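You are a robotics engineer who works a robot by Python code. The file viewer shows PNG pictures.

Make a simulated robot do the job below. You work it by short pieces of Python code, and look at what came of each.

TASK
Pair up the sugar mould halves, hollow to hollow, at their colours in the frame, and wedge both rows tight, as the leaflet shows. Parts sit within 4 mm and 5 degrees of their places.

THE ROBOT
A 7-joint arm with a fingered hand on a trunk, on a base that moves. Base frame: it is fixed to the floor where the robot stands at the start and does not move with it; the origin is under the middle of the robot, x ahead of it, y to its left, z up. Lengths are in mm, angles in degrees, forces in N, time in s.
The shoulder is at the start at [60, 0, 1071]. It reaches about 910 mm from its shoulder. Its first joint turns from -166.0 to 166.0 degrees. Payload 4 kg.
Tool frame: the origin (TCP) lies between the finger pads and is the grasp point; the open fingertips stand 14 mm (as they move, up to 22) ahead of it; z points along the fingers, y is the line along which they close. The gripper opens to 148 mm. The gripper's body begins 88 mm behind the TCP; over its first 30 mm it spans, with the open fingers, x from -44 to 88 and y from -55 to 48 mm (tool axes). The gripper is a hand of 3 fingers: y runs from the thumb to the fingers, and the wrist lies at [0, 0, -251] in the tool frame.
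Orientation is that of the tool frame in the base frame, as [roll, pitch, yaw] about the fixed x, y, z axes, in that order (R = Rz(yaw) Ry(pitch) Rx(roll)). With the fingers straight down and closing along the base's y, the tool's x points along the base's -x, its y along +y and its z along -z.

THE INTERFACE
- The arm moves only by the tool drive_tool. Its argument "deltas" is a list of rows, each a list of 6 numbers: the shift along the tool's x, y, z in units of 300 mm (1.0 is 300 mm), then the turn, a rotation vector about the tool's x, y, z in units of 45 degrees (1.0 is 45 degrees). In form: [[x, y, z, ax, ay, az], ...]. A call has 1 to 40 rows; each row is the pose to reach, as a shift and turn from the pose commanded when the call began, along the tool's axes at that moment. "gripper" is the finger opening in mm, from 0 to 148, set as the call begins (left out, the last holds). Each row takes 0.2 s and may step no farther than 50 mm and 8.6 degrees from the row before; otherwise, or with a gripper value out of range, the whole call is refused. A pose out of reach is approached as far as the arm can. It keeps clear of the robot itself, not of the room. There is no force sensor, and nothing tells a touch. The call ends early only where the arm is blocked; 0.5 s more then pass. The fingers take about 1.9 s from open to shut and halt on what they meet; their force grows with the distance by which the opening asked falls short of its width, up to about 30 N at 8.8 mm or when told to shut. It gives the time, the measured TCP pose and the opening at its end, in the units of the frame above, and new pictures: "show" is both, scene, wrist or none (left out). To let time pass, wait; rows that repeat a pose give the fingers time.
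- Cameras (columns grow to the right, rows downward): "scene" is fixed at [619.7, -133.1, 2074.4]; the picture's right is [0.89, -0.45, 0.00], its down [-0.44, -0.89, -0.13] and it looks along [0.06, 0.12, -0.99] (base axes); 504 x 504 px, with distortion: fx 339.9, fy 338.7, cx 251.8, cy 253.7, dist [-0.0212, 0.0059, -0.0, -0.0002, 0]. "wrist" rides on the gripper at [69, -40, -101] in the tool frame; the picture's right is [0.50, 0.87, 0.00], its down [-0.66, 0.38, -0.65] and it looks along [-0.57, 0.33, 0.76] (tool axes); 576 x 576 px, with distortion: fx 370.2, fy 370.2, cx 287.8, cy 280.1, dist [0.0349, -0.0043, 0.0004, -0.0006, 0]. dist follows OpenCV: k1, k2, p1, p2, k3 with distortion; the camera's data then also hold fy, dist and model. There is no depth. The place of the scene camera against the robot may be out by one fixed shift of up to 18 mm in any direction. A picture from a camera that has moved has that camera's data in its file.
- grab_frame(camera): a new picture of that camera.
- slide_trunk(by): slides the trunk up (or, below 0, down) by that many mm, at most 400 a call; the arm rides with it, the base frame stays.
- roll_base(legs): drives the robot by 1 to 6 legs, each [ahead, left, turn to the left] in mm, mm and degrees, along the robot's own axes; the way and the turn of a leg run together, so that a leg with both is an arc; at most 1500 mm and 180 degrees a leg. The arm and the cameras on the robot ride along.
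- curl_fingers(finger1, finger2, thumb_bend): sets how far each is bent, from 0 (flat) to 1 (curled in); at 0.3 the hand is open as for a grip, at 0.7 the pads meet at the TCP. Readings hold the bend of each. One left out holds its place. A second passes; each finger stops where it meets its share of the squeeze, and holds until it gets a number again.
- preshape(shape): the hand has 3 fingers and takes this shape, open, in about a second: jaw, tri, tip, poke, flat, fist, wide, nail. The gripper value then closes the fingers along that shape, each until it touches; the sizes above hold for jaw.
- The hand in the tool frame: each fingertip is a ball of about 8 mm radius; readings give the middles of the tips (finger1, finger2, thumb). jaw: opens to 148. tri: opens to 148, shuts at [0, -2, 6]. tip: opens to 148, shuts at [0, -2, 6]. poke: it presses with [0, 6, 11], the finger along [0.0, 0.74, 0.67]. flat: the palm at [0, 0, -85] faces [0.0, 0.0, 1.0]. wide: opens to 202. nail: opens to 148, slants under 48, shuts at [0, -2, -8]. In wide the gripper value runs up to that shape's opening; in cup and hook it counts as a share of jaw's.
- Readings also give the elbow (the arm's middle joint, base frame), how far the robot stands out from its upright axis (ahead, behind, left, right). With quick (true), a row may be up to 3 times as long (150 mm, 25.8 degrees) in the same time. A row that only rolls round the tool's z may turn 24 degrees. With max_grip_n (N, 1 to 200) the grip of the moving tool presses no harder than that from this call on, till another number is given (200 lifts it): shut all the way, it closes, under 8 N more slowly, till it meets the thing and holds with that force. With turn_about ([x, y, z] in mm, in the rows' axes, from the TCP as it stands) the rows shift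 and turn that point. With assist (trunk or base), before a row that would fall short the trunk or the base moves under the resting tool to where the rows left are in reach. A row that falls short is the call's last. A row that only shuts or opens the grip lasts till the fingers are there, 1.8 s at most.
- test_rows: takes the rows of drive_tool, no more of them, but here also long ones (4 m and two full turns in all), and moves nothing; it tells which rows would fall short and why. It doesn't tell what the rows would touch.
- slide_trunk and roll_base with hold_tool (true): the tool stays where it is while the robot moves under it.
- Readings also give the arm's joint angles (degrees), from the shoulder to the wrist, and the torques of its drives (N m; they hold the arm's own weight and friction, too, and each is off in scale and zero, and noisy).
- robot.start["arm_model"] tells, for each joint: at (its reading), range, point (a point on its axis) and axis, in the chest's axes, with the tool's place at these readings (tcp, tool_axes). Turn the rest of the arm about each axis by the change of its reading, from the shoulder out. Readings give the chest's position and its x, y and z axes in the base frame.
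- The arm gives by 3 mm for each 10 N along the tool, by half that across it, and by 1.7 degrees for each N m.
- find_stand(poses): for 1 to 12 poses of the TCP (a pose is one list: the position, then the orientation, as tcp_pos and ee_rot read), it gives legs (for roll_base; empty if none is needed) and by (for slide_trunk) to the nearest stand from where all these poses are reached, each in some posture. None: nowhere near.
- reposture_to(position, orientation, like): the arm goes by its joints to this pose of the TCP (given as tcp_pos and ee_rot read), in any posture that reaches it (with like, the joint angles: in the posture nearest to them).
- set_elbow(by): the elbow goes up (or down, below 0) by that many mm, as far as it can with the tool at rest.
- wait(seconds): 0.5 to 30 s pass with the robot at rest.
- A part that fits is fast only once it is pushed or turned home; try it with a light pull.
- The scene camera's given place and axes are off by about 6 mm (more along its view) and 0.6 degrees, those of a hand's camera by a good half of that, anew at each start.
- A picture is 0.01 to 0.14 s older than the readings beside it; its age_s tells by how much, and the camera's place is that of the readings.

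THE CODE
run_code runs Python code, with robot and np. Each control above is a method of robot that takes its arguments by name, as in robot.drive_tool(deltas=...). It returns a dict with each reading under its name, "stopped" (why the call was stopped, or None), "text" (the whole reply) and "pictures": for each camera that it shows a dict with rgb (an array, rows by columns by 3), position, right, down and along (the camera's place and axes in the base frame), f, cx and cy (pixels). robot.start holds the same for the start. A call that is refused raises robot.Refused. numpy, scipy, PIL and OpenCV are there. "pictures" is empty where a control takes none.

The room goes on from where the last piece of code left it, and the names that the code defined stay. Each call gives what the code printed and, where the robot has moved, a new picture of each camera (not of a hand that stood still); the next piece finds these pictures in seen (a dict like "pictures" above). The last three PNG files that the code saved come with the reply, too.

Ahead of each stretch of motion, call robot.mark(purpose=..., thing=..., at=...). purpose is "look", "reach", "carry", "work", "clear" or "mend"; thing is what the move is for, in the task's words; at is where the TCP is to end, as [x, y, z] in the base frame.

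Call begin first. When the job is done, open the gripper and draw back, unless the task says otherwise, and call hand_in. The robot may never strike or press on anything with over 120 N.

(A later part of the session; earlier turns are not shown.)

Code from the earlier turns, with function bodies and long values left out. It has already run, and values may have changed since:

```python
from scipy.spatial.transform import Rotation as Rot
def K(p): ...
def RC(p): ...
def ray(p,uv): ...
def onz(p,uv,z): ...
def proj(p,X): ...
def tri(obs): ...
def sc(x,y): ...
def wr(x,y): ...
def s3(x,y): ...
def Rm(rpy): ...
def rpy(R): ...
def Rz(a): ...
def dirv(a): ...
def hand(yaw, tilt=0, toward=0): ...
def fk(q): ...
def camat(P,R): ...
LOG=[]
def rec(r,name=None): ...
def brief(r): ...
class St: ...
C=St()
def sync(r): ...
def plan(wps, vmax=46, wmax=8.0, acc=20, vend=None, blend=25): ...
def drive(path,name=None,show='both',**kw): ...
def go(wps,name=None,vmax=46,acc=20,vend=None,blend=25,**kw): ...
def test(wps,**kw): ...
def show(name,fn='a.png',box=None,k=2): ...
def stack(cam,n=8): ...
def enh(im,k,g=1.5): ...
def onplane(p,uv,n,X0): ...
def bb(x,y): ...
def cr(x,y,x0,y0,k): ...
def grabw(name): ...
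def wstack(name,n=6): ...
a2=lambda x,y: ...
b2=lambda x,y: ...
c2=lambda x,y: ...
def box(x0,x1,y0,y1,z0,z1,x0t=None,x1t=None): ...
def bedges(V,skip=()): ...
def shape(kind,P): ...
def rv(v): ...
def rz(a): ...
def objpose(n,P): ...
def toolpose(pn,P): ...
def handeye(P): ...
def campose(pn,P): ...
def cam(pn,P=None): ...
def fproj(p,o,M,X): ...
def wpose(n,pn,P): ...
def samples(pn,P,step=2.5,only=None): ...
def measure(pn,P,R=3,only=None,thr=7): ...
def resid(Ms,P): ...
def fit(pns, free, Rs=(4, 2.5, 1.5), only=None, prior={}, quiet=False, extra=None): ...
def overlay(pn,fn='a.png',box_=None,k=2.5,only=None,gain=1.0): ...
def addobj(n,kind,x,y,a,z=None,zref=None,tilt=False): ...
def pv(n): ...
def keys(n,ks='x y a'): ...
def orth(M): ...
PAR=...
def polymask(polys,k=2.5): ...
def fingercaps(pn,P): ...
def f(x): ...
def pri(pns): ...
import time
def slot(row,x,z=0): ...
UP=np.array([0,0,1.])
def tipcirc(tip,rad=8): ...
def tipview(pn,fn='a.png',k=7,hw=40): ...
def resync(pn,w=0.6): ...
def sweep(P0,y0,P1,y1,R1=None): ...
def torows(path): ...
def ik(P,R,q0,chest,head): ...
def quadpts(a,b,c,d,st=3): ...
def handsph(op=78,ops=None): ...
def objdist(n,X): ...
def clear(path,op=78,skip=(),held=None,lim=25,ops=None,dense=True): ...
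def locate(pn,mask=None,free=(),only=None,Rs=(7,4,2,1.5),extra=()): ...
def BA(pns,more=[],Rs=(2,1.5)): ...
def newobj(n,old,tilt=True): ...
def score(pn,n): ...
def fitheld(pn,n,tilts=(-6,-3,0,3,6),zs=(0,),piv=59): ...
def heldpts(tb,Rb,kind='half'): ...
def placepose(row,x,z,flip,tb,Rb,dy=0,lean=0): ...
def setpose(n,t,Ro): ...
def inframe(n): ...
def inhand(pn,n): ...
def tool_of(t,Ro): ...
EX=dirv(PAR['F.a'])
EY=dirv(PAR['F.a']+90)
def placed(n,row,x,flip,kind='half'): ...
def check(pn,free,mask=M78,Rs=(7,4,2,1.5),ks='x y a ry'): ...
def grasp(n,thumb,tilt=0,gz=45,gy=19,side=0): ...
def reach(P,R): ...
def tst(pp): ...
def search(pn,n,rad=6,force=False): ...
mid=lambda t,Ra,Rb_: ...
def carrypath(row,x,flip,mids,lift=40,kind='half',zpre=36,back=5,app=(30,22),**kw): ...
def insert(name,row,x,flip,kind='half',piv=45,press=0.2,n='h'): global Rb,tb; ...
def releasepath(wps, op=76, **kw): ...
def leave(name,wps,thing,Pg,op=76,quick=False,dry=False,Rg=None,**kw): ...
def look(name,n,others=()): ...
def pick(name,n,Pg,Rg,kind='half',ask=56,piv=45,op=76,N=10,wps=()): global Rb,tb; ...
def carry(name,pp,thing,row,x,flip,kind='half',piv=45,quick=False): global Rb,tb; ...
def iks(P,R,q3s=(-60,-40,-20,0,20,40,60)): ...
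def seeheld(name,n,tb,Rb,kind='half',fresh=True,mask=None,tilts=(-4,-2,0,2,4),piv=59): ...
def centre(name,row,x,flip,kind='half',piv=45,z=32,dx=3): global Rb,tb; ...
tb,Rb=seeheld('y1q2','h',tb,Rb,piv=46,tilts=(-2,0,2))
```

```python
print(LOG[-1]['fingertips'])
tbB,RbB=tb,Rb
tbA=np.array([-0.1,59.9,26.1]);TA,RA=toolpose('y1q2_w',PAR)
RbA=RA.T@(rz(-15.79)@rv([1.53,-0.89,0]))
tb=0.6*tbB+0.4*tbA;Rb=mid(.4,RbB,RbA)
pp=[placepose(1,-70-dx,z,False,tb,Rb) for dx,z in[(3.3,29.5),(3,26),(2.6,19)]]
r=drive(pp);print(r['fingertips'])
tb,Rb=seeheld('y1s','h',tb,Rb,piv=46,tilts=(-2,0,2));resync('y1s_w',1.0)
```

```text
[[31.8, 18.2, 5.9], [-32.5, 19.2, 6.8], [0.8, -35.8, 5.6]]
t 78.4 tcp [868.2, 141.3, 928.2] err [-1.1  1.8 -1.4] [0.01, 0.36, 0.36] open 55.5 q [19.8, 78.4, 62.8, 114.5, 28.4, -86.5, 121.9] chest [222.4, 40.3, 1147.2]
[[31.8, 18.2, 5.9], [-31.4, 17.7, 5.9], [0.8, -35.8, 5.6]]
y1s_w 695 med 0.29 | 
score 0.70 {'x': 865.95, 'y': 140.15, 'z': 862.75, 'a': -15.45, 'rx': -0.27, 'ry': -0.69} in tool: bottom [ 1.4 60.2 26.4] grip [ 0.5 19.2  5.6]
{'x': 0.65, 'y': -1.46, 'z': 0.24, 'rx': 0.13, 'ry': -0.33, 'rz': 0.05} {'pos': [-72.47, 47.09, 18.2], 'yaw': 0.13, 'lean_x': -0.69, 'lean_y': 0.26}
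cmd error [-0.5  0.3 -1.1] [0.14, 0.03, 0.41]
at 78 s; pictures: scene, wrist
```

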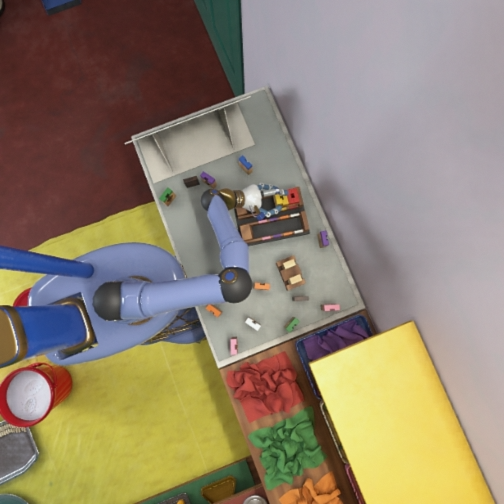

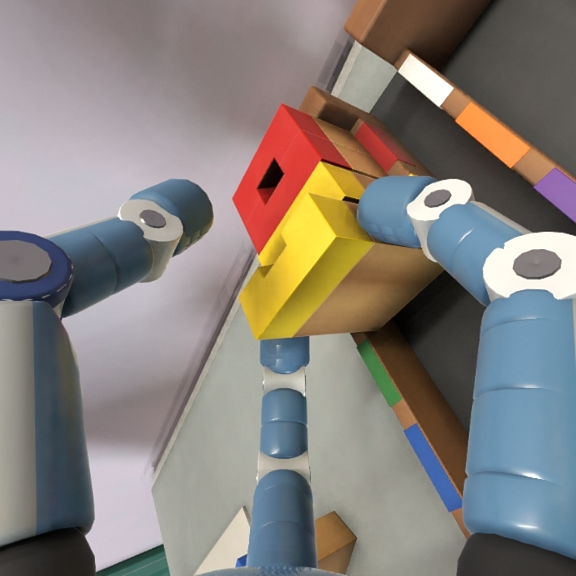

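```python
pp=[placepose(1,-70-dx,z,False,tb,Rb) for dx,z in[(2,11),(1.5,4),(0.2,1.5),(-0.4,0.3)]]
print(clear(pp,56,lim=10))
r=drive(pp);print(r['fingertips'])
tb,Rb=seeheld('y1d','h',tb,Rb,piv=46,tilts=(-2,0,2));resync('y1d_w',1.0)
```

```text
{'F': (9.8, 'f1', 3), 'A2': (0.7, 'f1', 3)}
t 79.5 tcp [871.1, 138.6, 910.5] err [-1.2  0.2  0. ] [-0.41, 0.32, 0.09] open 55.5 q [19.5, 80.0, 61.4, 112.9, 27.2, -85.3, 122.4] chest [222.0, 40.4, 1147.2]
[[31.8, 18.2, 5.9], [-31.4, 17.7, 5.9], [0.8, -35.8, 5.6]]
y1d_w 763 med 0.26 | 
score 0.64 {'x': 868.08, 'y': 139.54, 'z': 846.03, 'a': -15.64, 'rx': 0.73, 'ry': -0.33} in tool: bottom [ 0.4 60.5 25.9] grip [ 0.5 19.6  4.9]
{'x': 0.88, 'y': -0.51, 'z': 1.2, 'rx': -0.01, 'ry': -0.36, 'rz': 0.03} {'pos': [-70.25, 47.07, 1.49], 'yaw': -0.07, 'lean_x': -0.33, 'lean_y': -0.73}
cmd error [-0.3 -0.4  1.2] [-0.42, -0.04, 0.12]
at 79 s; pictures: scene, wrist
```

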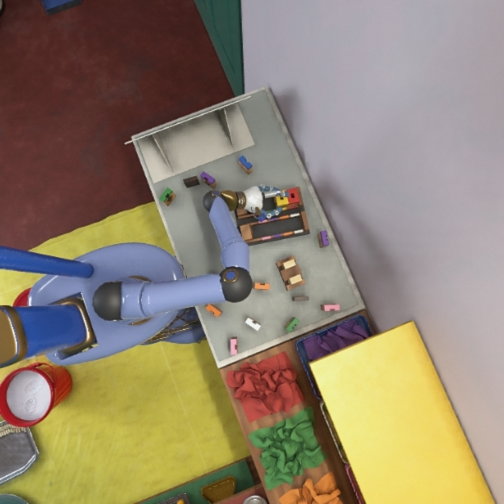

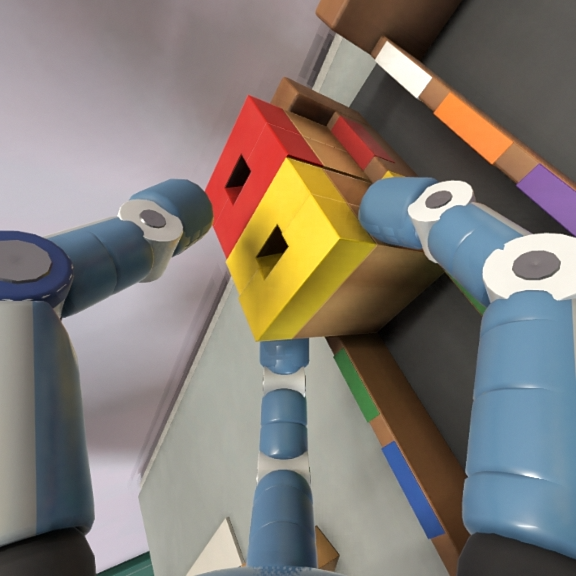

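```python
placed('A3',1,-70.3,False)
Pg,Rg=grasp('g1',PAR['g1.a'],8)
Pa=Pg+46*UP+6*dirv(PAR['g1.a'])
wps=[([800,160,1000],hand(-20,10,-15)),([670,210,990],hand(95)),([555,285,965],hand(190,6,117)),(Pa,Rg)]
head,rest=releasepath(wps,wmax=13)
print(len(rest),clear(head+rest+[(Pg,Rg)],76,lim=25),tst(head+rest+[(Pg,Rg)]))
```

```text
28 {'F': (7.5, 'f1', 0), 'g1': (4.9, 'f2', 31), 'A1': (24.9, 'f1', 0), 'A2': (8.6, 'f1', 0), 'A3': (4.9, 'f1', 0)} every row is in reach
at 79 s; pictures: scene, wrist
```

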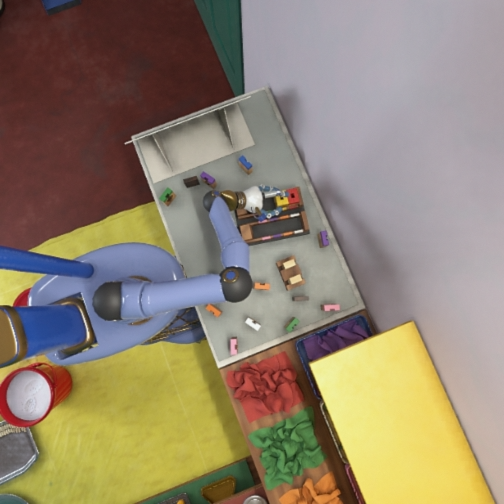

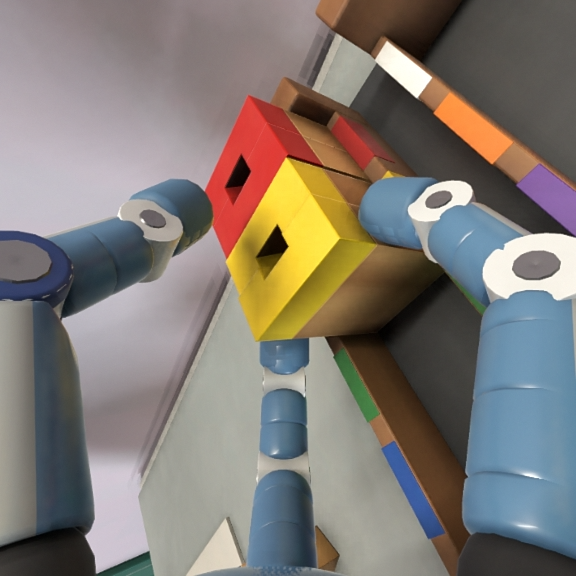

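```python
r=leave('g1a',wps,'green mould half',Pg,wmax=13,quick=True)
look('g1a','g1');overlay('g1a_w',k=1.5)
```

```text
28 reach 502 {'F': (7.5, 'f1', 0), 'g1': (16.8, 'f2', 30), 'A2': (8.6, 'f1', 0), 'A3': (4.9, 'f1', 0)}
t 88.1 tcp [522.6, 324.1, 929.8] err [-1.9  4.4  2.9] [0.09, 0.27, -0.47] open 75.2 q [-37.1, 24.6, 15.1, 125.6, 3.5, 28.2, -74.8] chest [221.6, 40.9, 1146.4]
g1a_w 565 med 0.19 | 
g1 score 0.76 {'x': 512.66, 'y': 342.44, 'a': -62.53} -> {'x': 512.68, 'y': 342.15, 'a': -62.65} {'x': 0.15, 'y': -0.22, 'z': -0.26, 'rx': -0.02, 'ry': -0.05, 'rz': -0.02}
cmd error [-1.7  4.2  2.6] [0.06, 0.22, -0.48]
at 88 s; pictures: scene, wrist, a.png
```

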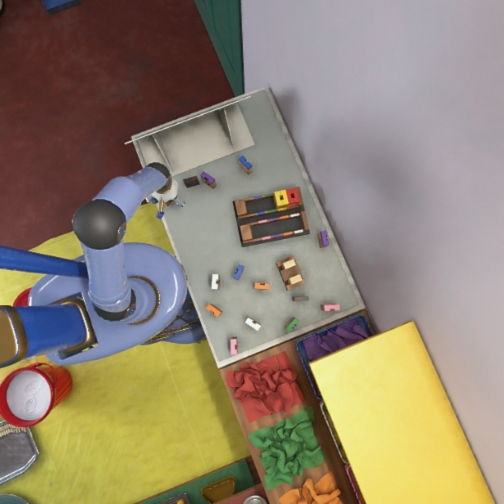

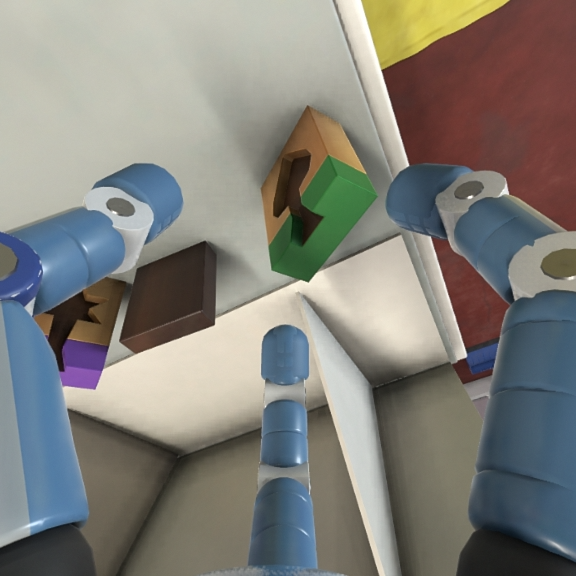

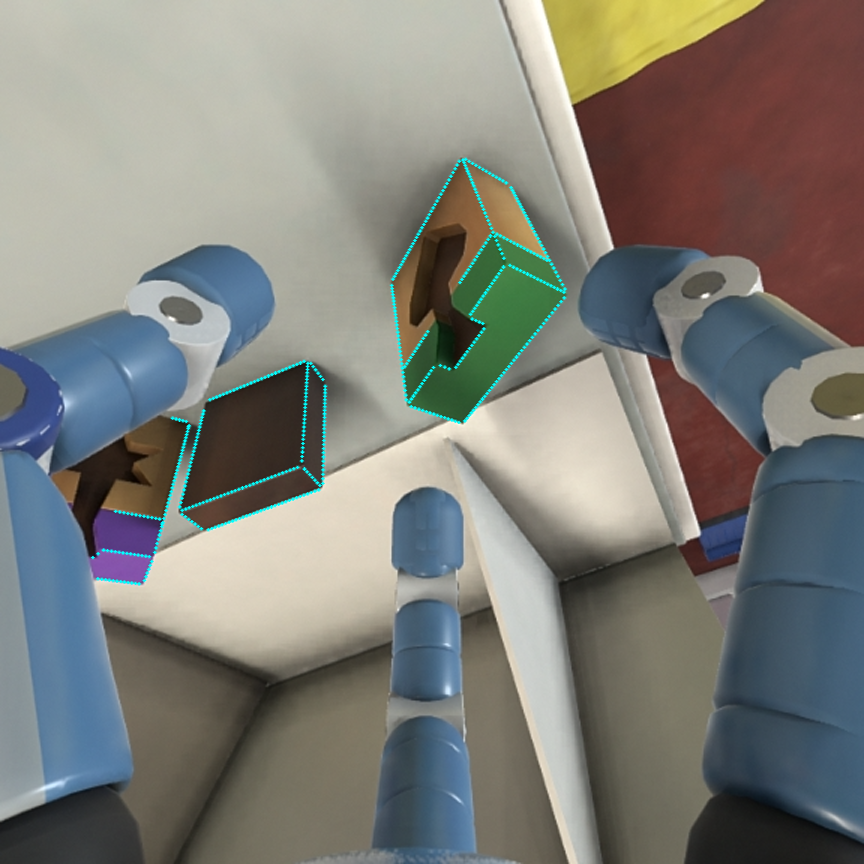

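```python
Pg,Rg=grasp('g1',PAR['g1.a'],8)
pick('g1g','g1',Pg,Rg)
Rp=placepose(1,-90,0,True,tb,Rb)[1]
pp=carrypath(1,-90,True,[([570,275,975],mid(.2,C.R,Rp)),([730,200,985],mid(.8,C.R,Rp))],lift=45,wmax=11,app=(35,16))
```

```text
{'g1': (4.6, 'f1', 1)}
t 89.3 tcp [522.8, 324.8, 879.4] err [ 1.1  0.1 -1.5] [-0.01, 0.45, 0.05] open 75.2 q [-38.3, 32.5, 13.9, 125.7, 1.6, 20.4, -74.5] chest [221.6, 41.0, 1146.4]
t 90.6 tcp [523.1, 324.7, 879.9] err [ 1.4  0.  -1. ] [-0.01, 0.45, 0.05] open 56.4 q [-38.3, 32.4, 13.9, 125.8, 1.6, 20.4, -74.4] chest [221.6, 40.9, 1146.4]
[[33.1, 18.8, 5.1], [-32.3, 17.6, 5.8], [0.1, -35.8, 5.5]]
g1g_w 257 med 0.15 | 
score 0.76 {'x': 513.46, 'y': 338.92, 'z': 833.66, 'a': -61.94, 'rx': -0.51, 'ry': -1.76} in tool: bottom [ 0.1 10.3 48.9] grip [ 0.1 18.   4.6]
{'x': -1.25, 'y': -0.67, 'z': 0.73, 'rx': -0.16, 'ry': 0.08, 'rz': 0.12} {'pos': [-465.38, 143.91, -10.88], 'yaw': -46.35, 'lean_x': -0.85, 'lean_y': 1.63}
cmd error [ 0.1 -0.7 -0.3] [-0.17, 0.52, 0.17]
16 reach 521 {'table': (4.1, 'held', 0), 'F': (8.3, 'held', 15), 'A3': (4.8, 'held', 15)}
at 91 s; pictures: scene, wrist
```

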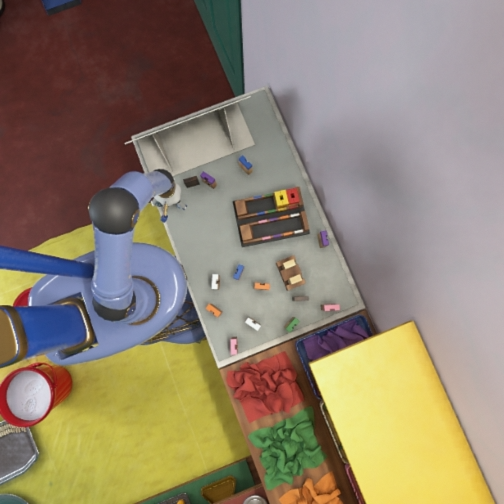

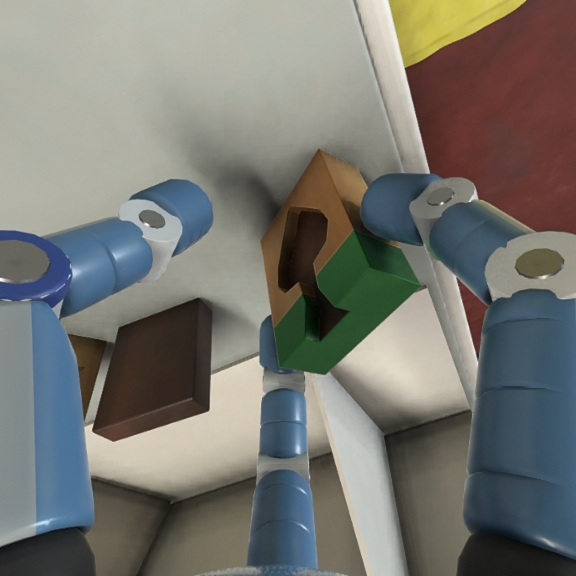

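```python
carry('g1p',pp,'green mould half',1,-90,True,quick=True)
```

```text
t 94.3 tcp [827.6, 148.4, 925.4] err [ 1.2 -2.7 -1.6] [0.11, -0.18, -0.09] open 56.4 q [-35.0, 45.4, -22.9, 89.4, 17.7, 39.8, 17.5] chest [222.4, 40.0, 1144.8]
[[31.7, 17.8, 6.0], [-31.7, 19.3, 5.7], [0.1, -35.8, 5.5]]
g1p_w 1285 med 0.26 | 
score 0.81 {'x': 847.11, 'y': 143.0, 'z': 879.86, 'a': 164.44, 'rx': 0.15, 'ry': 1.45} in tool: bottom [-0.3 11.5 48.6] grip [-0.1 18.2  4.1]
{'x': 0.52, 'y': 0.27, 'z': 0.34, 'rx': -0.04, 'ry': -0.02, 'rz': 0.17} {'pos': [-91.38, 44.78, 35.31], 'yaw': 0.02, 'lean_x': -1.45, 'lean_y': 0.15}
cmd error [ 1.7 -2.4 -1.2] [0.06, -0.2, 0.08]
at 94 s; pictures: scene, wrist
```

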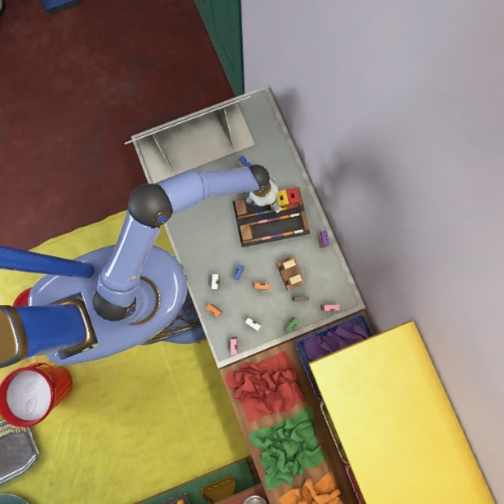

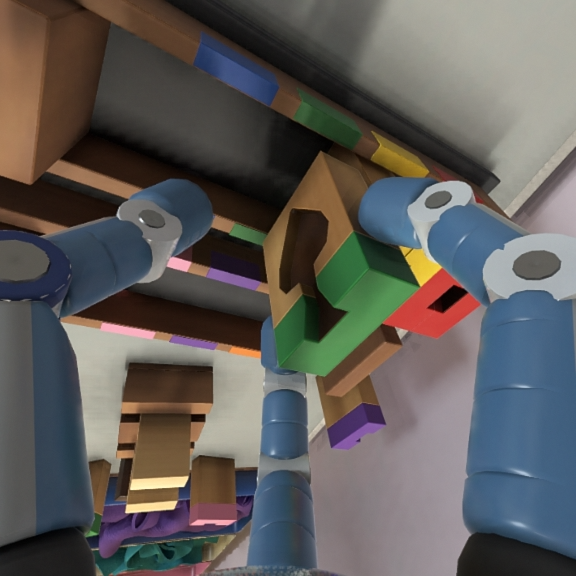

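```python
def off(row): 
    d=inframe('h');return d['pos'][1]-row*PAR['rY'],d
def settle(name,row,x,flip,kind='half',piv=45,tol=1.0):
    e,d=off(row)
    if abs(e)>tol or abs(d['lean_y'])>1.2 or abs(d['lean_x'])>2.5 or abs(d['yaw'])>1.5:
        centre(name+'q',row,x,flip,kind,piv,z=31);e,d=off(row)
    if abs(e)>1.6: print('not inserted: offset',e);return False
    insert(name+'d',row,x,flip,kind,piv);return True
def insert(name,row,x,flip,kind='half',piv=45,press=0.4,n='h'):
    global tb,Rb
    z0=inframe('h')['pos'][2]
    pp=[placepose(row,x-dx,z,flip,tb,Rb) for dx,z in[(2.8,31),(2.5,25),(2.2,14),(1.6,5),(0.3,1.6),(-press,0.2)] if z<z0-2]
    print(clear(pp,56,lim=8))
    r=drive(pp);print(r['fingertips'])
    tb,Rb=seeheld(name,n,tb,Rb,kind=kind,piv=piv,tilts=(-2,0,2));resync(name+'_w',1.0)
settle('g1',1,-90,True)
```

```text
t 95.2 tcp [827.8, 151.8, 922.0] err [-0.5  1.   0.1] [0.18, -0.07, -0.05] open 55.8 q [-34.2, 46.1, -22.1, 88.3, 18.2, 41.3, 17.1] chest [222.6, 40.0, 1144.8]
g1q_w 1305 med 0.26 | 
score 0.82 {'x': 844.15, 'y': 146.86, 'z': 875.74, 'a': 163.56, 'rx': -0.27, 'ry': -0.32} in tool: bottom [ 0.  10.5 48.6] grip [ 0.2 17.5  4.1]
{'x': -0.76, 'y': -0.47, 'z': 0.2, 'rx': -0.03, 'ry': -0.0, 'rz': 0.12} {'pos': [-95.27, 47.7, 31.2], 'yaw': -0.86, 'lean_x': 0.32, 'lean_y': -0.28}
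cmd error [-1.2  0.5  0.3] [0.15, -0.08, 0.07]
{'F': (6.6, 'f2', 4), 'A3': (0.9, 'f2', 4)}
t 96.6 tcp [832.5, 149.6, 892.7] err [0.5 0.5 1.6] [0.1, -0.0, -0.18] open 55.9 q [-33.0, 49.7, -20.7, 87.6, 18.8, 38.0, 16.0] chest [222.3, 40.0, 1144.8]
[[31.7, 17.8, 6.0], [-32.2, 17.2, 6.1], [0.1, -35.8, 5.5]]
g1d_w 1239 med 0.27 | 
score 0.74 {'x': 848.54, 'y': 145.36, 'z': 844.94, 'a': 164.45, 'rx': -0.12, 'ry': 0.11} in tool: bottom [-0.  10.2 48.3] grip [ 0.1 17.   3.9]
{'x': -0.91, 'y': 0.19, 'z': -1.58, 'rx': -0.03, 'ry': -0.0, 'rz': 0.12} {'pos': [-90.63, 47.43, 0.39], 'yaw': 0.03, 'lean_x': -0.11, 'lean_y': -0.12}
cmd error [-0.5  0.7  0. ] [0.07, -0.0, -0.06]
at 97 s; pictures: scene, wrist
```

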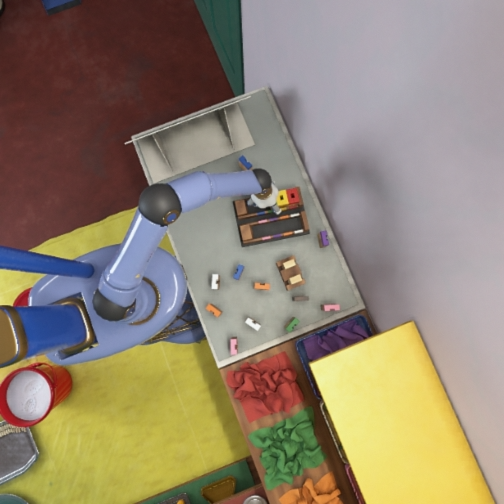

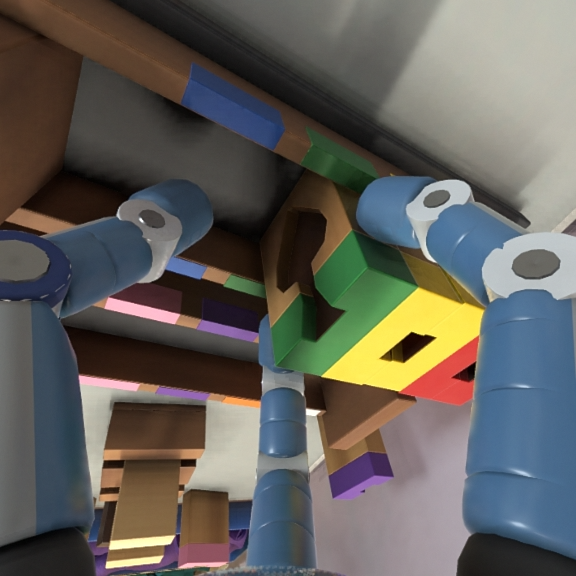

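```python
placed('A4',1,-90.4,True)
Pg,Rg=grasp('g2',PAR['g2.a']+180,0,gz=50)
Pa=Pg+44*UP+5*dirv(110)
wps=[([790,60,975],mid(.25,C.R,Rg)),([715,-200,970],Rg),(Pa,Rg)]
r=leave('g2a',wps,'green mould half',Pg,Rg=Rg)
look('g2a','g2')
```

```text
12 reach 522 {'F': (3.6, 'th', 1), 'g2': (4.9, 'f2', 15), 'A3': (5.2, 'f2', 0), 'A4': (4.6, 'f2', 2)}
t 100.7 tcp [697.6, -256.4, 933.0] err [ 2.2 -0.5  0.4] [0.02, 0.22, -0.21] open 75.6 q [6.1, 45.3, -34.0, 92.6, 30.2, 51.8, 12.7] chest [222.5, 39.9, 1144.9]
g2a_w 427 med 0.14 | 
g2 score 0.69 {'x': 703.8, 'y': -278.36, 'a': -69.49} -> {'x': 703.74, 'y': -278.22, 'a': -69.12} {'x': -0.76, 'y': 0.62, 'z': 0.63, 'rx': -0.12, 'ry': 0.05, 'rz': 0.12}
cmd error [1.4 0.1 1. ] [-0.1, 0.27, -0.09]
at 101 s; pictures: scene, wrist
```

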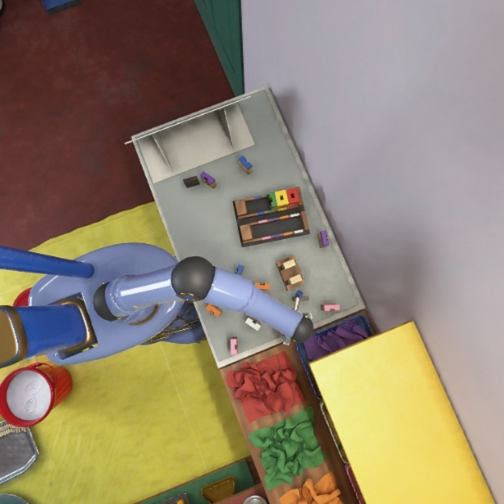

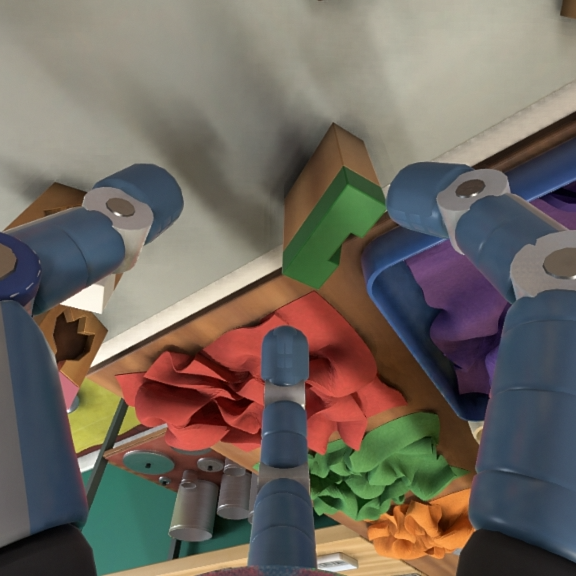

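```python
def relclear(n,thumb,row,x,flip,tilt,gz,side=0,op=74):
    Pg,Rg=grasp(n,thumb,tilt,gz=gz,side=side);t_,R_=objpose(n,PAR);tb1,Rb1=Rg.T@(t_-Pg),Rg.T@R_
    out=[]
    for ln in(0,-3):
        Pp,Rp=placepose(row,x,0,flip,tb1,Rb1);c=Pp+Rp@[0,19,6];Rp=Rot.from_rotvec(np.radians(ln)*EY).as_matrix()@Rp;Pp=c-Rp@[0,19,6]
        out.append(clear([(Pp,Rp),(Pp-3*EX+3*UP,Rp)],op,dense=False,lim=14,skip=[n]).get('F'))
    print(n,tilt,gz,side,'reach',reach(Pg,Rg),reach(Pg+80*UP,Rg),out,clear([(Pg,Rg),(Pg+80*UP,Rg)],76,dense=False,skip=[n]))
for tilt,gz in[(0,50),(-5,52),(-10,54),(-13,54)]: relclear('g2',PAR['g2.a']+180,1,-110,False,tilt,gz)
for tilt,gz in[(-10,54),(-14,54),(-10,58)]: relclear('b2',PAR['b2.a'],1,-130,True,tilt,gz)
for tilt,gz,sd_ in[(-10,54,0),(-14,54,0),(-10,58,0),(-10,58,-8)]: relclear('b1',PAR['b1.a']+180,1,-150,False,tilt,gz,sd_)
```

```text
g2 0 50 0 reach 509 514 [(-0.9, 'th', 1), (-2.5, 'th', 0)] {}
g2 -5 52 0 reach 528 533 [(4.3, 'th', 0), (1.6, 'th', 1)] {}
g2 -10 54 0 reach 547 552 [(10.2, 'th', 0), (7.3, 'th', 0)] {'shelf': (9.3, 'wrist', 0)}
g2 -13 54 0 reach 558 564 [(13.3, 'th', 0), (10.2, 'th', 0)] {'shelf': (-2.1, 'wrist', 0)}
b2 -10 54 0 reach 365 373 [(6.5, 'th', 0), (3.2, 'th', 0)] {}
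b2 -14 54 0 reach 379 387 [(10.9, 'th', 0), (7.6, 'th', 0)] {}
b2 -10 58 0 reach 365 374 [(10.5, 'th', 0), (7.2, 'th', 0)] {}
b1 -10 54 0 reach 640 645 [(6.5, 'th', 0), (3.2, 'th', 0)] {}
b1 -14 54 0 reach 657 662 [(10.9, 'th', 0), (7.6, 'th', 0)] {}
b1 -10 58 0 reach 640 645 [(10.5, 'th', 0), (7.2, 'th', 0)] {}
b1 -10 58 -8 reach 633 638 [(10.4, 'th', 0), (7.1, 'th', 0)] {}
at 101 s; pictures: none, as the robot has not moved
```

```python
Pg,Rg=grasp('g2',PAR['g2.a']+180,-5,gz=55)
pick('g2g','g2',Pg,Rg,piv=55)
Rp=placepose(1,-110,0,False,tb,Rb)[1]
pp=carrypath(1,-110,False,[([700,-190,1000],mid(.2,C.R,Rp)),([770,60,1000],mid(.85,C.R,Rp))],lift=50,app=(40,12),back=7)
```

```text
{'g2': (4.5, 'f2', 1)}
t 101.7 tcp [696.0, -260.6, 895.3] err [-1.2  0.4  0.1] [0.01, -0.32, -0.18] open 75.6 q [11.3, 51.1, -30.3, 88.1, 32.6, 54.1, 10.0] chest [222.5, 39.8, 1144.9]
t 103.0 tcp [696.0, -260.4, 895.7] err [-1.2  0.6  0.5] [-0.08, -0.35, -0.28] open 56.0 q [11.3, 51.0, -30.2, 88.2, 32.6, 54.0, 9.9] chest [222.4, 39.8, 1144.9]
[[33.8, 17.7, 5.7], [-32.8, 17.4, 6.3], [-0.4, -35.1, 6.3]]
g2g_w 43 med 0.11 | 
score 0.74 {'x': 701.98, 'y': -275.92, 'z': 834.0, 'a': -67.51, 'rx': -0.08, 'ry': 1.31} in tool: bottom [-0.3 22.2 60.2] grip [ 0.1 18.9  5.3]
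{'x': -0.06, 'y': 0.51, 'z': 0.14, 'rx': -0.04, 'ry': -0.03, 'rz': -0.02} {'pos': [-118.7, -397.73, -10.55], 'yaw': -51.93, 'lean_x': 0.87, 'lean_y': -0.98}
cmd error [-1.2  1.1  0.6] [-0.12, -0.38, -0.3]
15 reach 552 {'table': (4.2, 'held', 0), 'F': (8.3, 'held', 14), 'A4': (6.7, 'held', 14)}
at 103 s; pictures: scene, wrist
```

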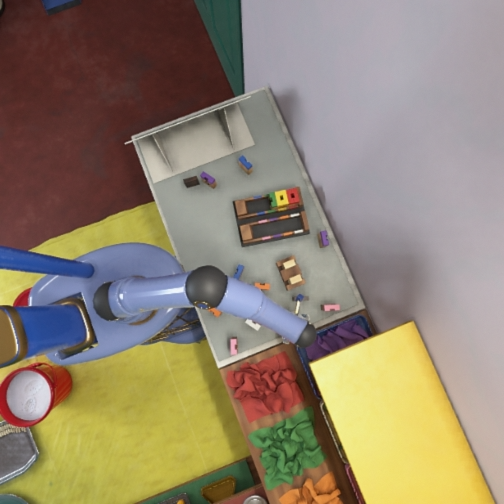

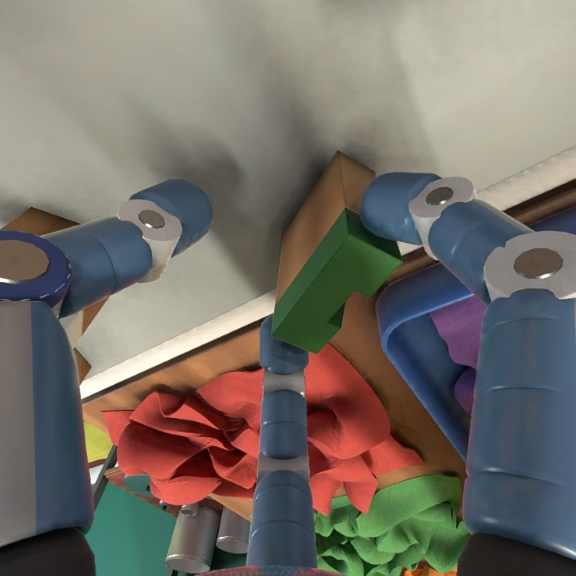

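```python
carry('g2p',pp,'green mould half',1,-110,False,piv=55)
settle('g2',1,-110,False,piv=55)
```

```text
t 106.7 tcp [801.6, 157.1, 942.3] err [-3.7 -0.3  0.3] [0.21, 0.1, 0.09] open 56.7 q [-29.1, 46.6, -18.1, 81.2, 18.1, 58.1, 17.7] chest [222.3, 39.9, 1145.1]
[[31.9, 17.8, 6.2], [-32.2, 18.1, 5.8], [-0.4, -35.8, 5.7]]
g2p_w 1466 med 0.24 | 
score 0.83 {'x': 818.06, 'y': 152.2, 'z': 880.77, 'a': -15.95, 'rx': 0.27, 'ry': 0.3} in tool: bottom [ 0.1 22.2 60. ] grip [ 0.3 19.   5.1]
{'x': -1.19, 'y': -0.02, 'z': -0.2, 'rx': -0.06, 'ry': 0.14, 'rz': 0.09} {'pos': [-121.84, 45.84, 36.22], 'yaw': -0.37, 'lean_x': 0.3, 'lean_y': -0.27}
cmd error [-4.9 -0.3  0.1] [0.14, 0.23, 0.18]
t 107.5 tcp [812.4, 154.7, 935.9] err [ 3.4 -1.3 -0.9] [0.22, -0.17, 0.03] open 56.7 q [-28.5, 48.5, -17.9, 78.8, 18.0, 58.2, 17.4] chest [222.6, 39.9, 1145.0]
g2q_w 1468 med 0.24 | 
score 0.83 {'x': 829.03, 'y': 150.76, 'z': 874.29, 'a': -15.59, 'rx': 0.18, 'ry': -0.16} in tool: bottom [-0.  22.4 60. ] grip [ 0.2 19.1  5.1]
{'x': -1.57, 'y': 1.13, 'z': -0.39, 'rx': -0.09, 'ry': 0.01, 'rz': 0.11} {'pos': [-110.88, 47.4, 29.74], 'yaw': -0.01, 'lean_x': -0.16, 'lean_y': -0.18}
cmd error [ 1.9 -0.2 -1.3] [0.13, -0.16, 0.14]
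{'A4': (1.6, 'f1', 4)}
t 108.9 tcp [812.7, 155.2, 905.8] err [ 0.5 -0.  -0.2] [-0.23, 0.03, -0.12] open 56.9 q [-28.3, 51.6, -17.3, 78.5, 18.3, 55.7, 17.4] chest [222.5, 40.0, 1145.0]
[[31.1, 18.0, 5.9], [-32.2, 18.1, 5.8], [-0.4, -35.8, 5.7]]
g2d_w 1489 med 0.27 | 
score 0.79 {'x': 828.72, 'y': 150.84, 'z': 846.02, 'a': -15.44, 'rx': -0.31, 'ry': 0.52} in tool: bottom [-0.2 21.4 59.4] grip [-0.1 18.5  4.5]
{'x': -0.86, 'y': 1.13, 'z': 0.83, 'rx': -0.11, 'ry': 0.1, 'rz': 0.1} {'pos': [-111.2, 47.39, 1.47], 'yaw': 0.14, 'lean_x': 0.52, 'lean_y': 0.31}
cmd error [-0.3  1.1  0.6] [-0.34, 0.13, -0.02]
at 109 s; pictures: scene, wrist
```

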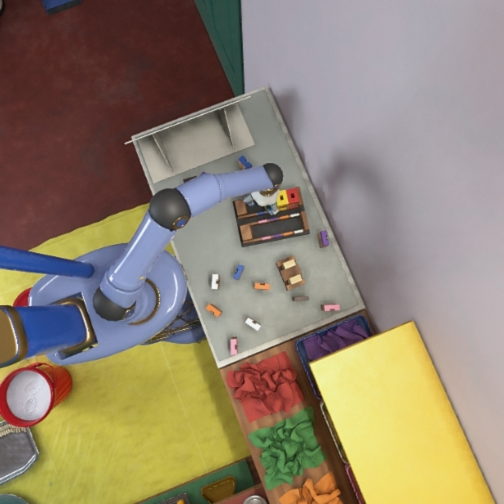

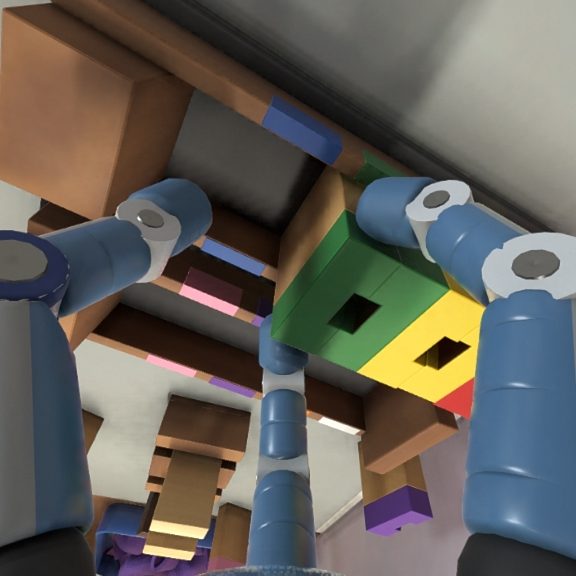

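```python
placed('A5',1,-110.8,False)
def releasepath(wps,ret=1.0,**kw):
    P0,R0=C.P.copy(),C.R.copy()
    head=[(P0-0.5*ret*EX,R0),(P0-2.5*ret*EX+2*UP,R0),(P0-4*ret*EX+14*UP,R0)]
    C.P=head[-1][0]
    try: rest=plan([(P0-8*ret*EX+50*UP,R0)]+[(np.array(p,float),R) for p,R in wps],**{**dict(acc=22,vend=16,blend=20),**kw})
    finally: C.P=P0
    return head,rest
Pg,Rg=grasp('b2',PAR['b2.a'],-12,gz=56)
Pa=Pg+40*UP
wps=[([700,50,975],mid(.6,C.R,Rg)),(Pa+[8,8,20],Rg),(Pa,Rg)]
r=leave('b2a',wps,'blue mould half',Pg,Rg=Rg,ret=0.5)
look('b2a','b2')
Pg,Rg=grasp('b2',PAR['b2.a'],-12,gz=56)
```

```text
9 reach 556 {'F': (3.9, 'th', 0), 'b2': (4.9, 'f1', 12), 'A4': (5.9, 'f2', 0), 'A5': (4.2, 'f2', 2)}
t 112.3 tcp [611.1, -19.0, 937.5] err [ 1.4 -2.8 -0.9] [0.33, -0.25, 0.07] open 75.8 q [-15.5, 26.8, -28.6, 123.7, 27.5, 46.1, 11.9] chest [222.5, 39.9, 1144.5]
b2a_w 1034 med 0.18 | 
b2 score 0.70 {'x': 620.68, 'y': -29.57, 'a': 129.33} -> {'x': 620.54, 'y': -29.46, 'a': 129.59} {'x': -0.14, 'y': 1.36, 'z': 0.3, 'rx': -0.04, 'ry': -0.09, 'rz': 0.05}
cmd error [ 1.3 -1.5 -0.6] [0.29, -0.33, 0.12]
at 112 s; pictures: scene, wrist
```

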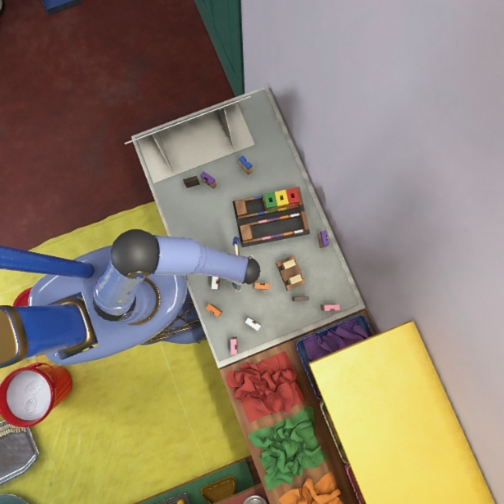

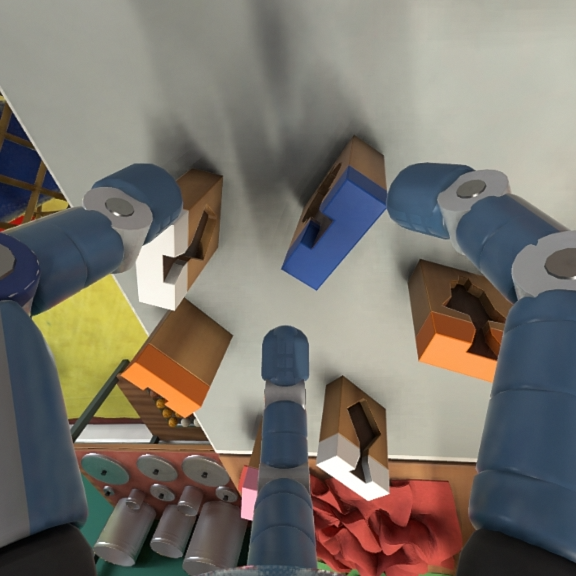

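```python
pick('b2g','b2',Pg,Rg,piv=56)
Rp=placepose(1,-130,0,True,tb,Rb)[1]
pp=carrypath(1,-130,True,[([650,40,995],mid(.4,C.R,Rp)),([745,150,1000],Rp)],lift=50,app=(28,12),back=6)
def ok(pp,kind='half',m=2.5):
    cl=clear(pp,56,held=heldpts(tb,Rb,kind),lim=18);return all(v[0]>m for k,v in cl.items() if k!='table')
if ok(pp):
    carry('b2p',pp,'blue mould half',1,-130,True,piv=56)
    settle('b2',1,-130,True,piv=56)
```

```text
{'b2': (4.8, 'f2', 1)}
t 113.4 tcp [607.8, -14.8, 898.9] err [-1.7  1.3  0.5] [-0.14, 0.01, -0.09] open 75.8 q [-13.7, 31.8, -25.4, 124.8, 31.4, 40.6, 9.0] chest [222.3, 39.8, 1144.5]
t 114.7 tcp [607.9, -14.9, 898.8] err [-1.6  1.2  0.4] [-0.14, 0.01, -0.09] open 55.5 q [-13.7, 31.8, -25.4, 124.8, 31.4, 40.6, 9.0] chest [222.4, 39.9, 1144.5]
[[32.8, 15.7, 5.6], [-31.6, 16.2, 6.0], [0.4, -33.1, 5.7]]
b2g_w 756 med 0.23 | 
score 0.78 {'x': 618.45, 'y': -26.87, 'z': 833.5, 'a': 129.99, 'rx': -0.06, 'ry': -2.41} in tool: bottom [ 0.1 30.4 62.1] grip [-0.1 21.2  6.9]
{'x': -0.14, 'y': 1.21, 'z': 1.73, 'rx': -0.09, 'ry': 0.02, 'rz': -0.0} {'pos': [-266.03, -180.25, -11.04], 'yaw': -34.43, 'lean_x': 1.95, 'lean_y': -1.41}
cmd error [-1.7  2.4  2.1] [-0.23, 0.03, -0.09]
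10 reach 559 {'table': (3.2, 'held', 0), 'F': (8.3, 'held', 9), 'A5': (5.3, 'held', 9)}
t 117.5 tcp [785.8, 163.7, 946.0] err [ 0.   0.9 -0.8] [-0.01, 0.28, -0.12] open 55.6 q [-28.6, 48.2, -17.7, 77.8, 19.0, 65.7, 16.7] chest [222.4, 39.9, 1145.2]
[[32.3, 18.2, 6.0], [-32.5, 18.4, 7.3], [0.1, -34.9, 6.0]]
b2p_w 1465 med 0.27 | 
score 0.82 {'x': 801.37, 'y': 159.09, 'z': 879.7, 'a': 163.97, 'rx': 0.46, 'ry': -1.33} in tool: bottom [-0.1 28.2 62.4] grip [-0.  20.1  7. ]
{'x': -0.93, 'y': 0.65, 'z': -0.03, 'rx': -0.02, 'ry': -0.04, 'rz': 0.19} {'pos': [-139.76, 47.99, 35.16], 'yaw': -0.46, 'lean_x': 1.33, 'lean_y': 0.45}
cmd error [-0.9  1.6 -0.8] [-0.03, 0.24, 0.07]
t 118.4 tcp [791.0, 159.7, 942.2] err [ 1.5 -1.6  0.8] [0.12, 0.24, 0.06] open 56.7 q [-28.2, 48.4, -17.6, 78.1, 18.9, 64.1, 15.7] chest [222.5, 39.9, 1145.1]
b2q_w 1503 med 0.26 | 
score 0.80 {'x': 808.8, 'y': 155.32, 'z': 876.02, 'a': 164.8, 'rx': -0.18, 'ry': -0.27} in tool: bottom [ 0.2 28.8 62.1] grip [ 0.1 20.7  6.7]
{'x': -0.83, 'y': 0.5, 'z': -0.51, 'rx': -0.14, 'ry': -0.01, 'rz': 0.03} {'pos': [-131.59, 46.35, 31.48], 'yaw': 0.37, 'lean_x': 0.27, 'lean_y': -0.17}
cmd error [ 0.7 -1.1  0.3] [-0.02, 0.23, 0.08]
{'F': (6.4, 'th', 4), 'A5': (2.4, 'f1', 4)}
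t 119.7 tcp [792.7, 161.3, 910.8] err [0.6 0.6 0.5] [0.24, -0.26, -0.25] open 56.2 q [-27.9, 51.5, -16.9, 78.4, 19.6, 60.4, 15.7] chest [222.2, 40.0, 1145.2]
[[32.3, 18.2, 6.0], [-32.5, 18.4, 7.3], [0.1, -34.9, 6.0]]
b2d_w 1466 med 0.29 | 
score 0.77 {'x': 810.27, 'y': 156.44, 'z': 845.19, 'a': 164.29, 'rx': -0.17, 'ry': -0.04} in tool: bottom [ 0.7 27.8 61.5] grip [ 0.5 19.9  6.1]
{'x': -0.71, 'y': -0.32, 'z': -0.78, 'rx': -0.23, 'ry': 0.11, 'rz': 0.17} {'pos': [-130.48, 47.83, 0.64], 'yaw': -0.14, 'lean_x': 0.04, 'lean_y': -0.17}
cmd error [-0.1  0.3 -0.3] [0.01, -0.15, -0.08]
at 120 s; pictures: scene, wrist
```

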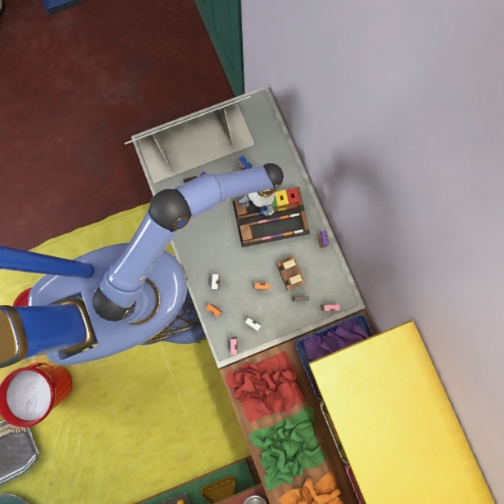

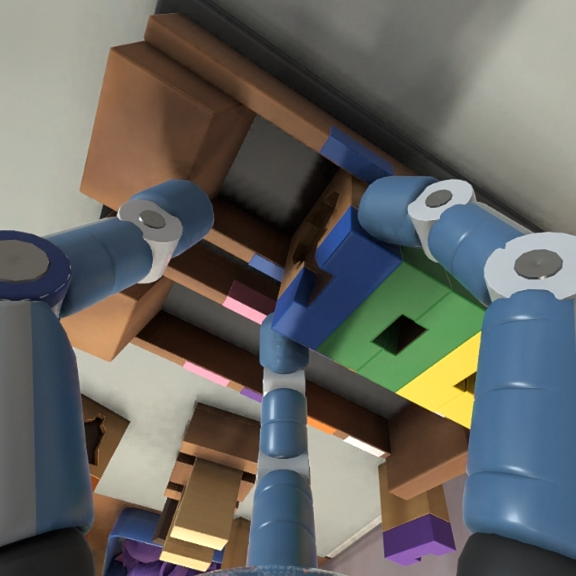

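```python
placed('A6',1,-130.6,True)
Pg,Rg=grasp('b1',PAR['b1.a']+180,-10,gz=58,side=-3)
Pa=Pg+38*UP
wps=[([795,250,972],mid(.7,C.R,Rg)),(Pa+[-3,-10,16],Rg),(Pa,Rg)]
leave('b1a',wps,'blue mould half',Pg,Rg=Rg,ret=0.5,dry=True)
h_,r_=releasepath(wps,ret=.5);t_=tst(h_+r_+[(Pg,Rg),(Pg+60*UP,Rg)]);print(t_)
if t_.startswith('every'):
    r=leave('b1a',wps,'blue mould half',Pg,Rg=Rg,ret=0.5)
    look('b1a','b1')
```

```text
7 reach 638 {'F': (7.4, 'th', 0), 'b1': (4.8, 'f2', 10), 'A5': (6.4, 'f2', 0), 'A6': (4.7, 'f2', 2)}
every row is in reach
7 reach 638 {'F': (7.4, 'th', 0), 'b1': (4.8, 'f2', 10), 'A5': (6.4, 'f2', 0), 'A6': (4.7, 'f2', 2)}
t 122.7 tcp [812.0, 312.8, 937.9] err [ 2.9 -2.   0.1] [-0.0, -0.0, -0.21] open 75.7 q [-34.4, 65.3, -8.8, 43.8, 12.8, 80.9, 6.6] chest [222.6, 40.0, 1145.2]
b1a_w 1402 med 0.24 | 
b1 score 0.70 {'x': 826.02, 'y': 319.81, 'a': 14.81} -> {'x': 825.72, 'y': 319.49, 'a': 15.24} {'x': -1.4, 'y': -0.22, 'z': -1.16, 'rx': -0.09, 'ry': -0.24, 'rz': 0.02}
cmd error [ 1.5 -2.2 -1.1] [-0.09, -0.24, -0.19]
at 123 s; pictures: scene, wrist
```

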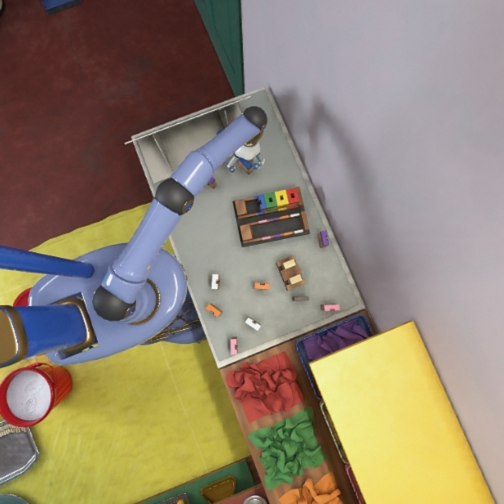

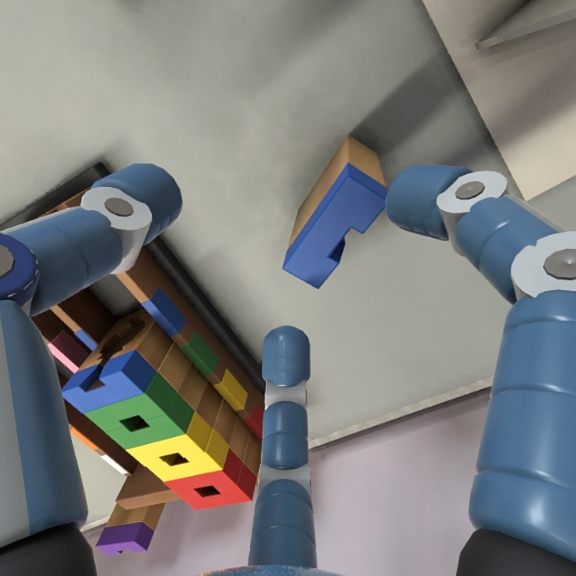

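```python
Pg,Rg=grasp('b1',PAR['b1.a']+180,-10,gz=58,side=-3)
pick('b1g','b1',Pg,Rg,piv=58)
Rp=placepose(1,-150,0,False,tb,Rb)[1]
pp=carrypath(1,-150,False,[([780,240,985],mid(.7,C.R,Rp))],lift=50,app=(30,8),back=6)
if ok(pp):
    carry('b1p',pp,'blue mould half',1,-150,False,piv=58)
    settle('b1',1,-150,False,piv=58)
```

```text
{'b1': (4.2, 'f1', 1)}
t 123.8 tcp [809.4, 317.1, 900.7] err [0.6 2.7 0.9] [-0.04, -0.22, -0.25] open 75.7 q [-34.7, 68.0, -8.3, 44.9, 12.8, 77.0, 6.2] chest [222.4, 39.9, 1145.2]
t 125.1 tcp [809.4, 316.9, 900.6] err [0.6 2.5 0.8] [-0.04, -0.22, -0.25] open 54.6 q [-34.7, 68.0, -8.3, 45.1, 12.8, 76.9, 6.2] chest [222.5, 40.0, 1145.1]
[[32.5, 16.2, 6.4], [-33.3, 15.7, 5.8], [-0.7, -31.9, 4.7]]
b1g_w 854 med 0.22 | 
score 0.83 {'x': 821.37, 'y': 320.19, 'z': 832.67, 'a': 14.05, 'rx': 0.08, 'ry': 2.24} in tool: bottom [-2.9 25.2 64.1] grip [-0.  17.6  6.7]
{'x': -1.38, 'y': -0.95, 'z': -0.41, 'rx': 0.09, 'ry': -0.03, 'rz': 0.13} {'pos': [-163.76, 208.54, -11.88], 'yaw': 29.63, 'lean_x': 1.99, 'lean_y': 1.03}
cmd error [-0.8  1.6  0.4] [0.04, -0.25, -0.12]
8 reach 636 {'table': (2.9, 'held', 0), 'F': (8.3, 'held', 7), 'A6': (5.5, 'held', 7)}
t 127.5 tcp [769.2, 166.0, 945.8] err [-0.1 -0.2 -1.7] [0.68, 0.43, -0.09] open 57.4 q [-28.4, 43.5, -16.5, 86.4, 20.6, 59.1, 12.5] chest [222.4, 39.9, 1144.4]
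[[32.1, 17.8, 6.8], [-31.6, 18.3, 6.2], [0.2, -35.7, 6.4]]
b1p_w 1483 med 0.22 | 
score 0.78 {'x': 786.11, 'y': 162.49, 'z': 878.59, 'a': -15.33, 'rx': 1.01, 'ry': -1.3} in tool: bottom [-2.2 26.5 63.5] grip [-0.1 17.2  6.3]
{'x': -0.37, 'y': -0.45, 'z': -0.65, 'rx': -0.34, 'ry': -0.06, 'rz': 0.0} {'pos': [-155.37, 47.17, 34.05], 'yaw': 0.23, 'lean_x': -1.29, 'lean_y': -1.02}
cmd error [-0.4 -0.6 -2.3] [0.34, 0.37, -0.09]
{'A6': (0.3, 'f2', 5)}
t 129.2 tcp [778.8, 164.3, 915.3] err [ 2.7 -0.3  3.6] [0.18, -0.12, 0.29] open 55.9 q [-27.4, 48.8, -15.8, 82.7, 20.8, 58.9, 12.6] chest [222.2, 40.0, 1144.4]
[[32.1, 17.8, 6.8], [-32.6, 17.0, 5.6], [0.2, -35.7, 6.4]]
b1d_w 1465 med 0.25 | 
score 0.71 {'x': 790.92, 'y': 160.71, 'z': 846.79, 'a': -15.51, 'rx': -0.76, 'ry': 0.29} in tool: bottom [-3.2 25.2 63.9] grip [-0.2 16.3  6.7]
{'x': -2.0, 'y': 0.73, 'z': -1.31, 'rx': -0.18, 'ry': -0.04, 'rz': 0.03} {'pos': [-150.26, 46.75, 2.25], 'yaw': 0.07, 'lean_x': 0.29, 'lean_y': 0.76}
cmd error [0.7 0.4 2.3] [0.0, -0.16, 0.32]
at 129 s; pictures: scene, wrist
```

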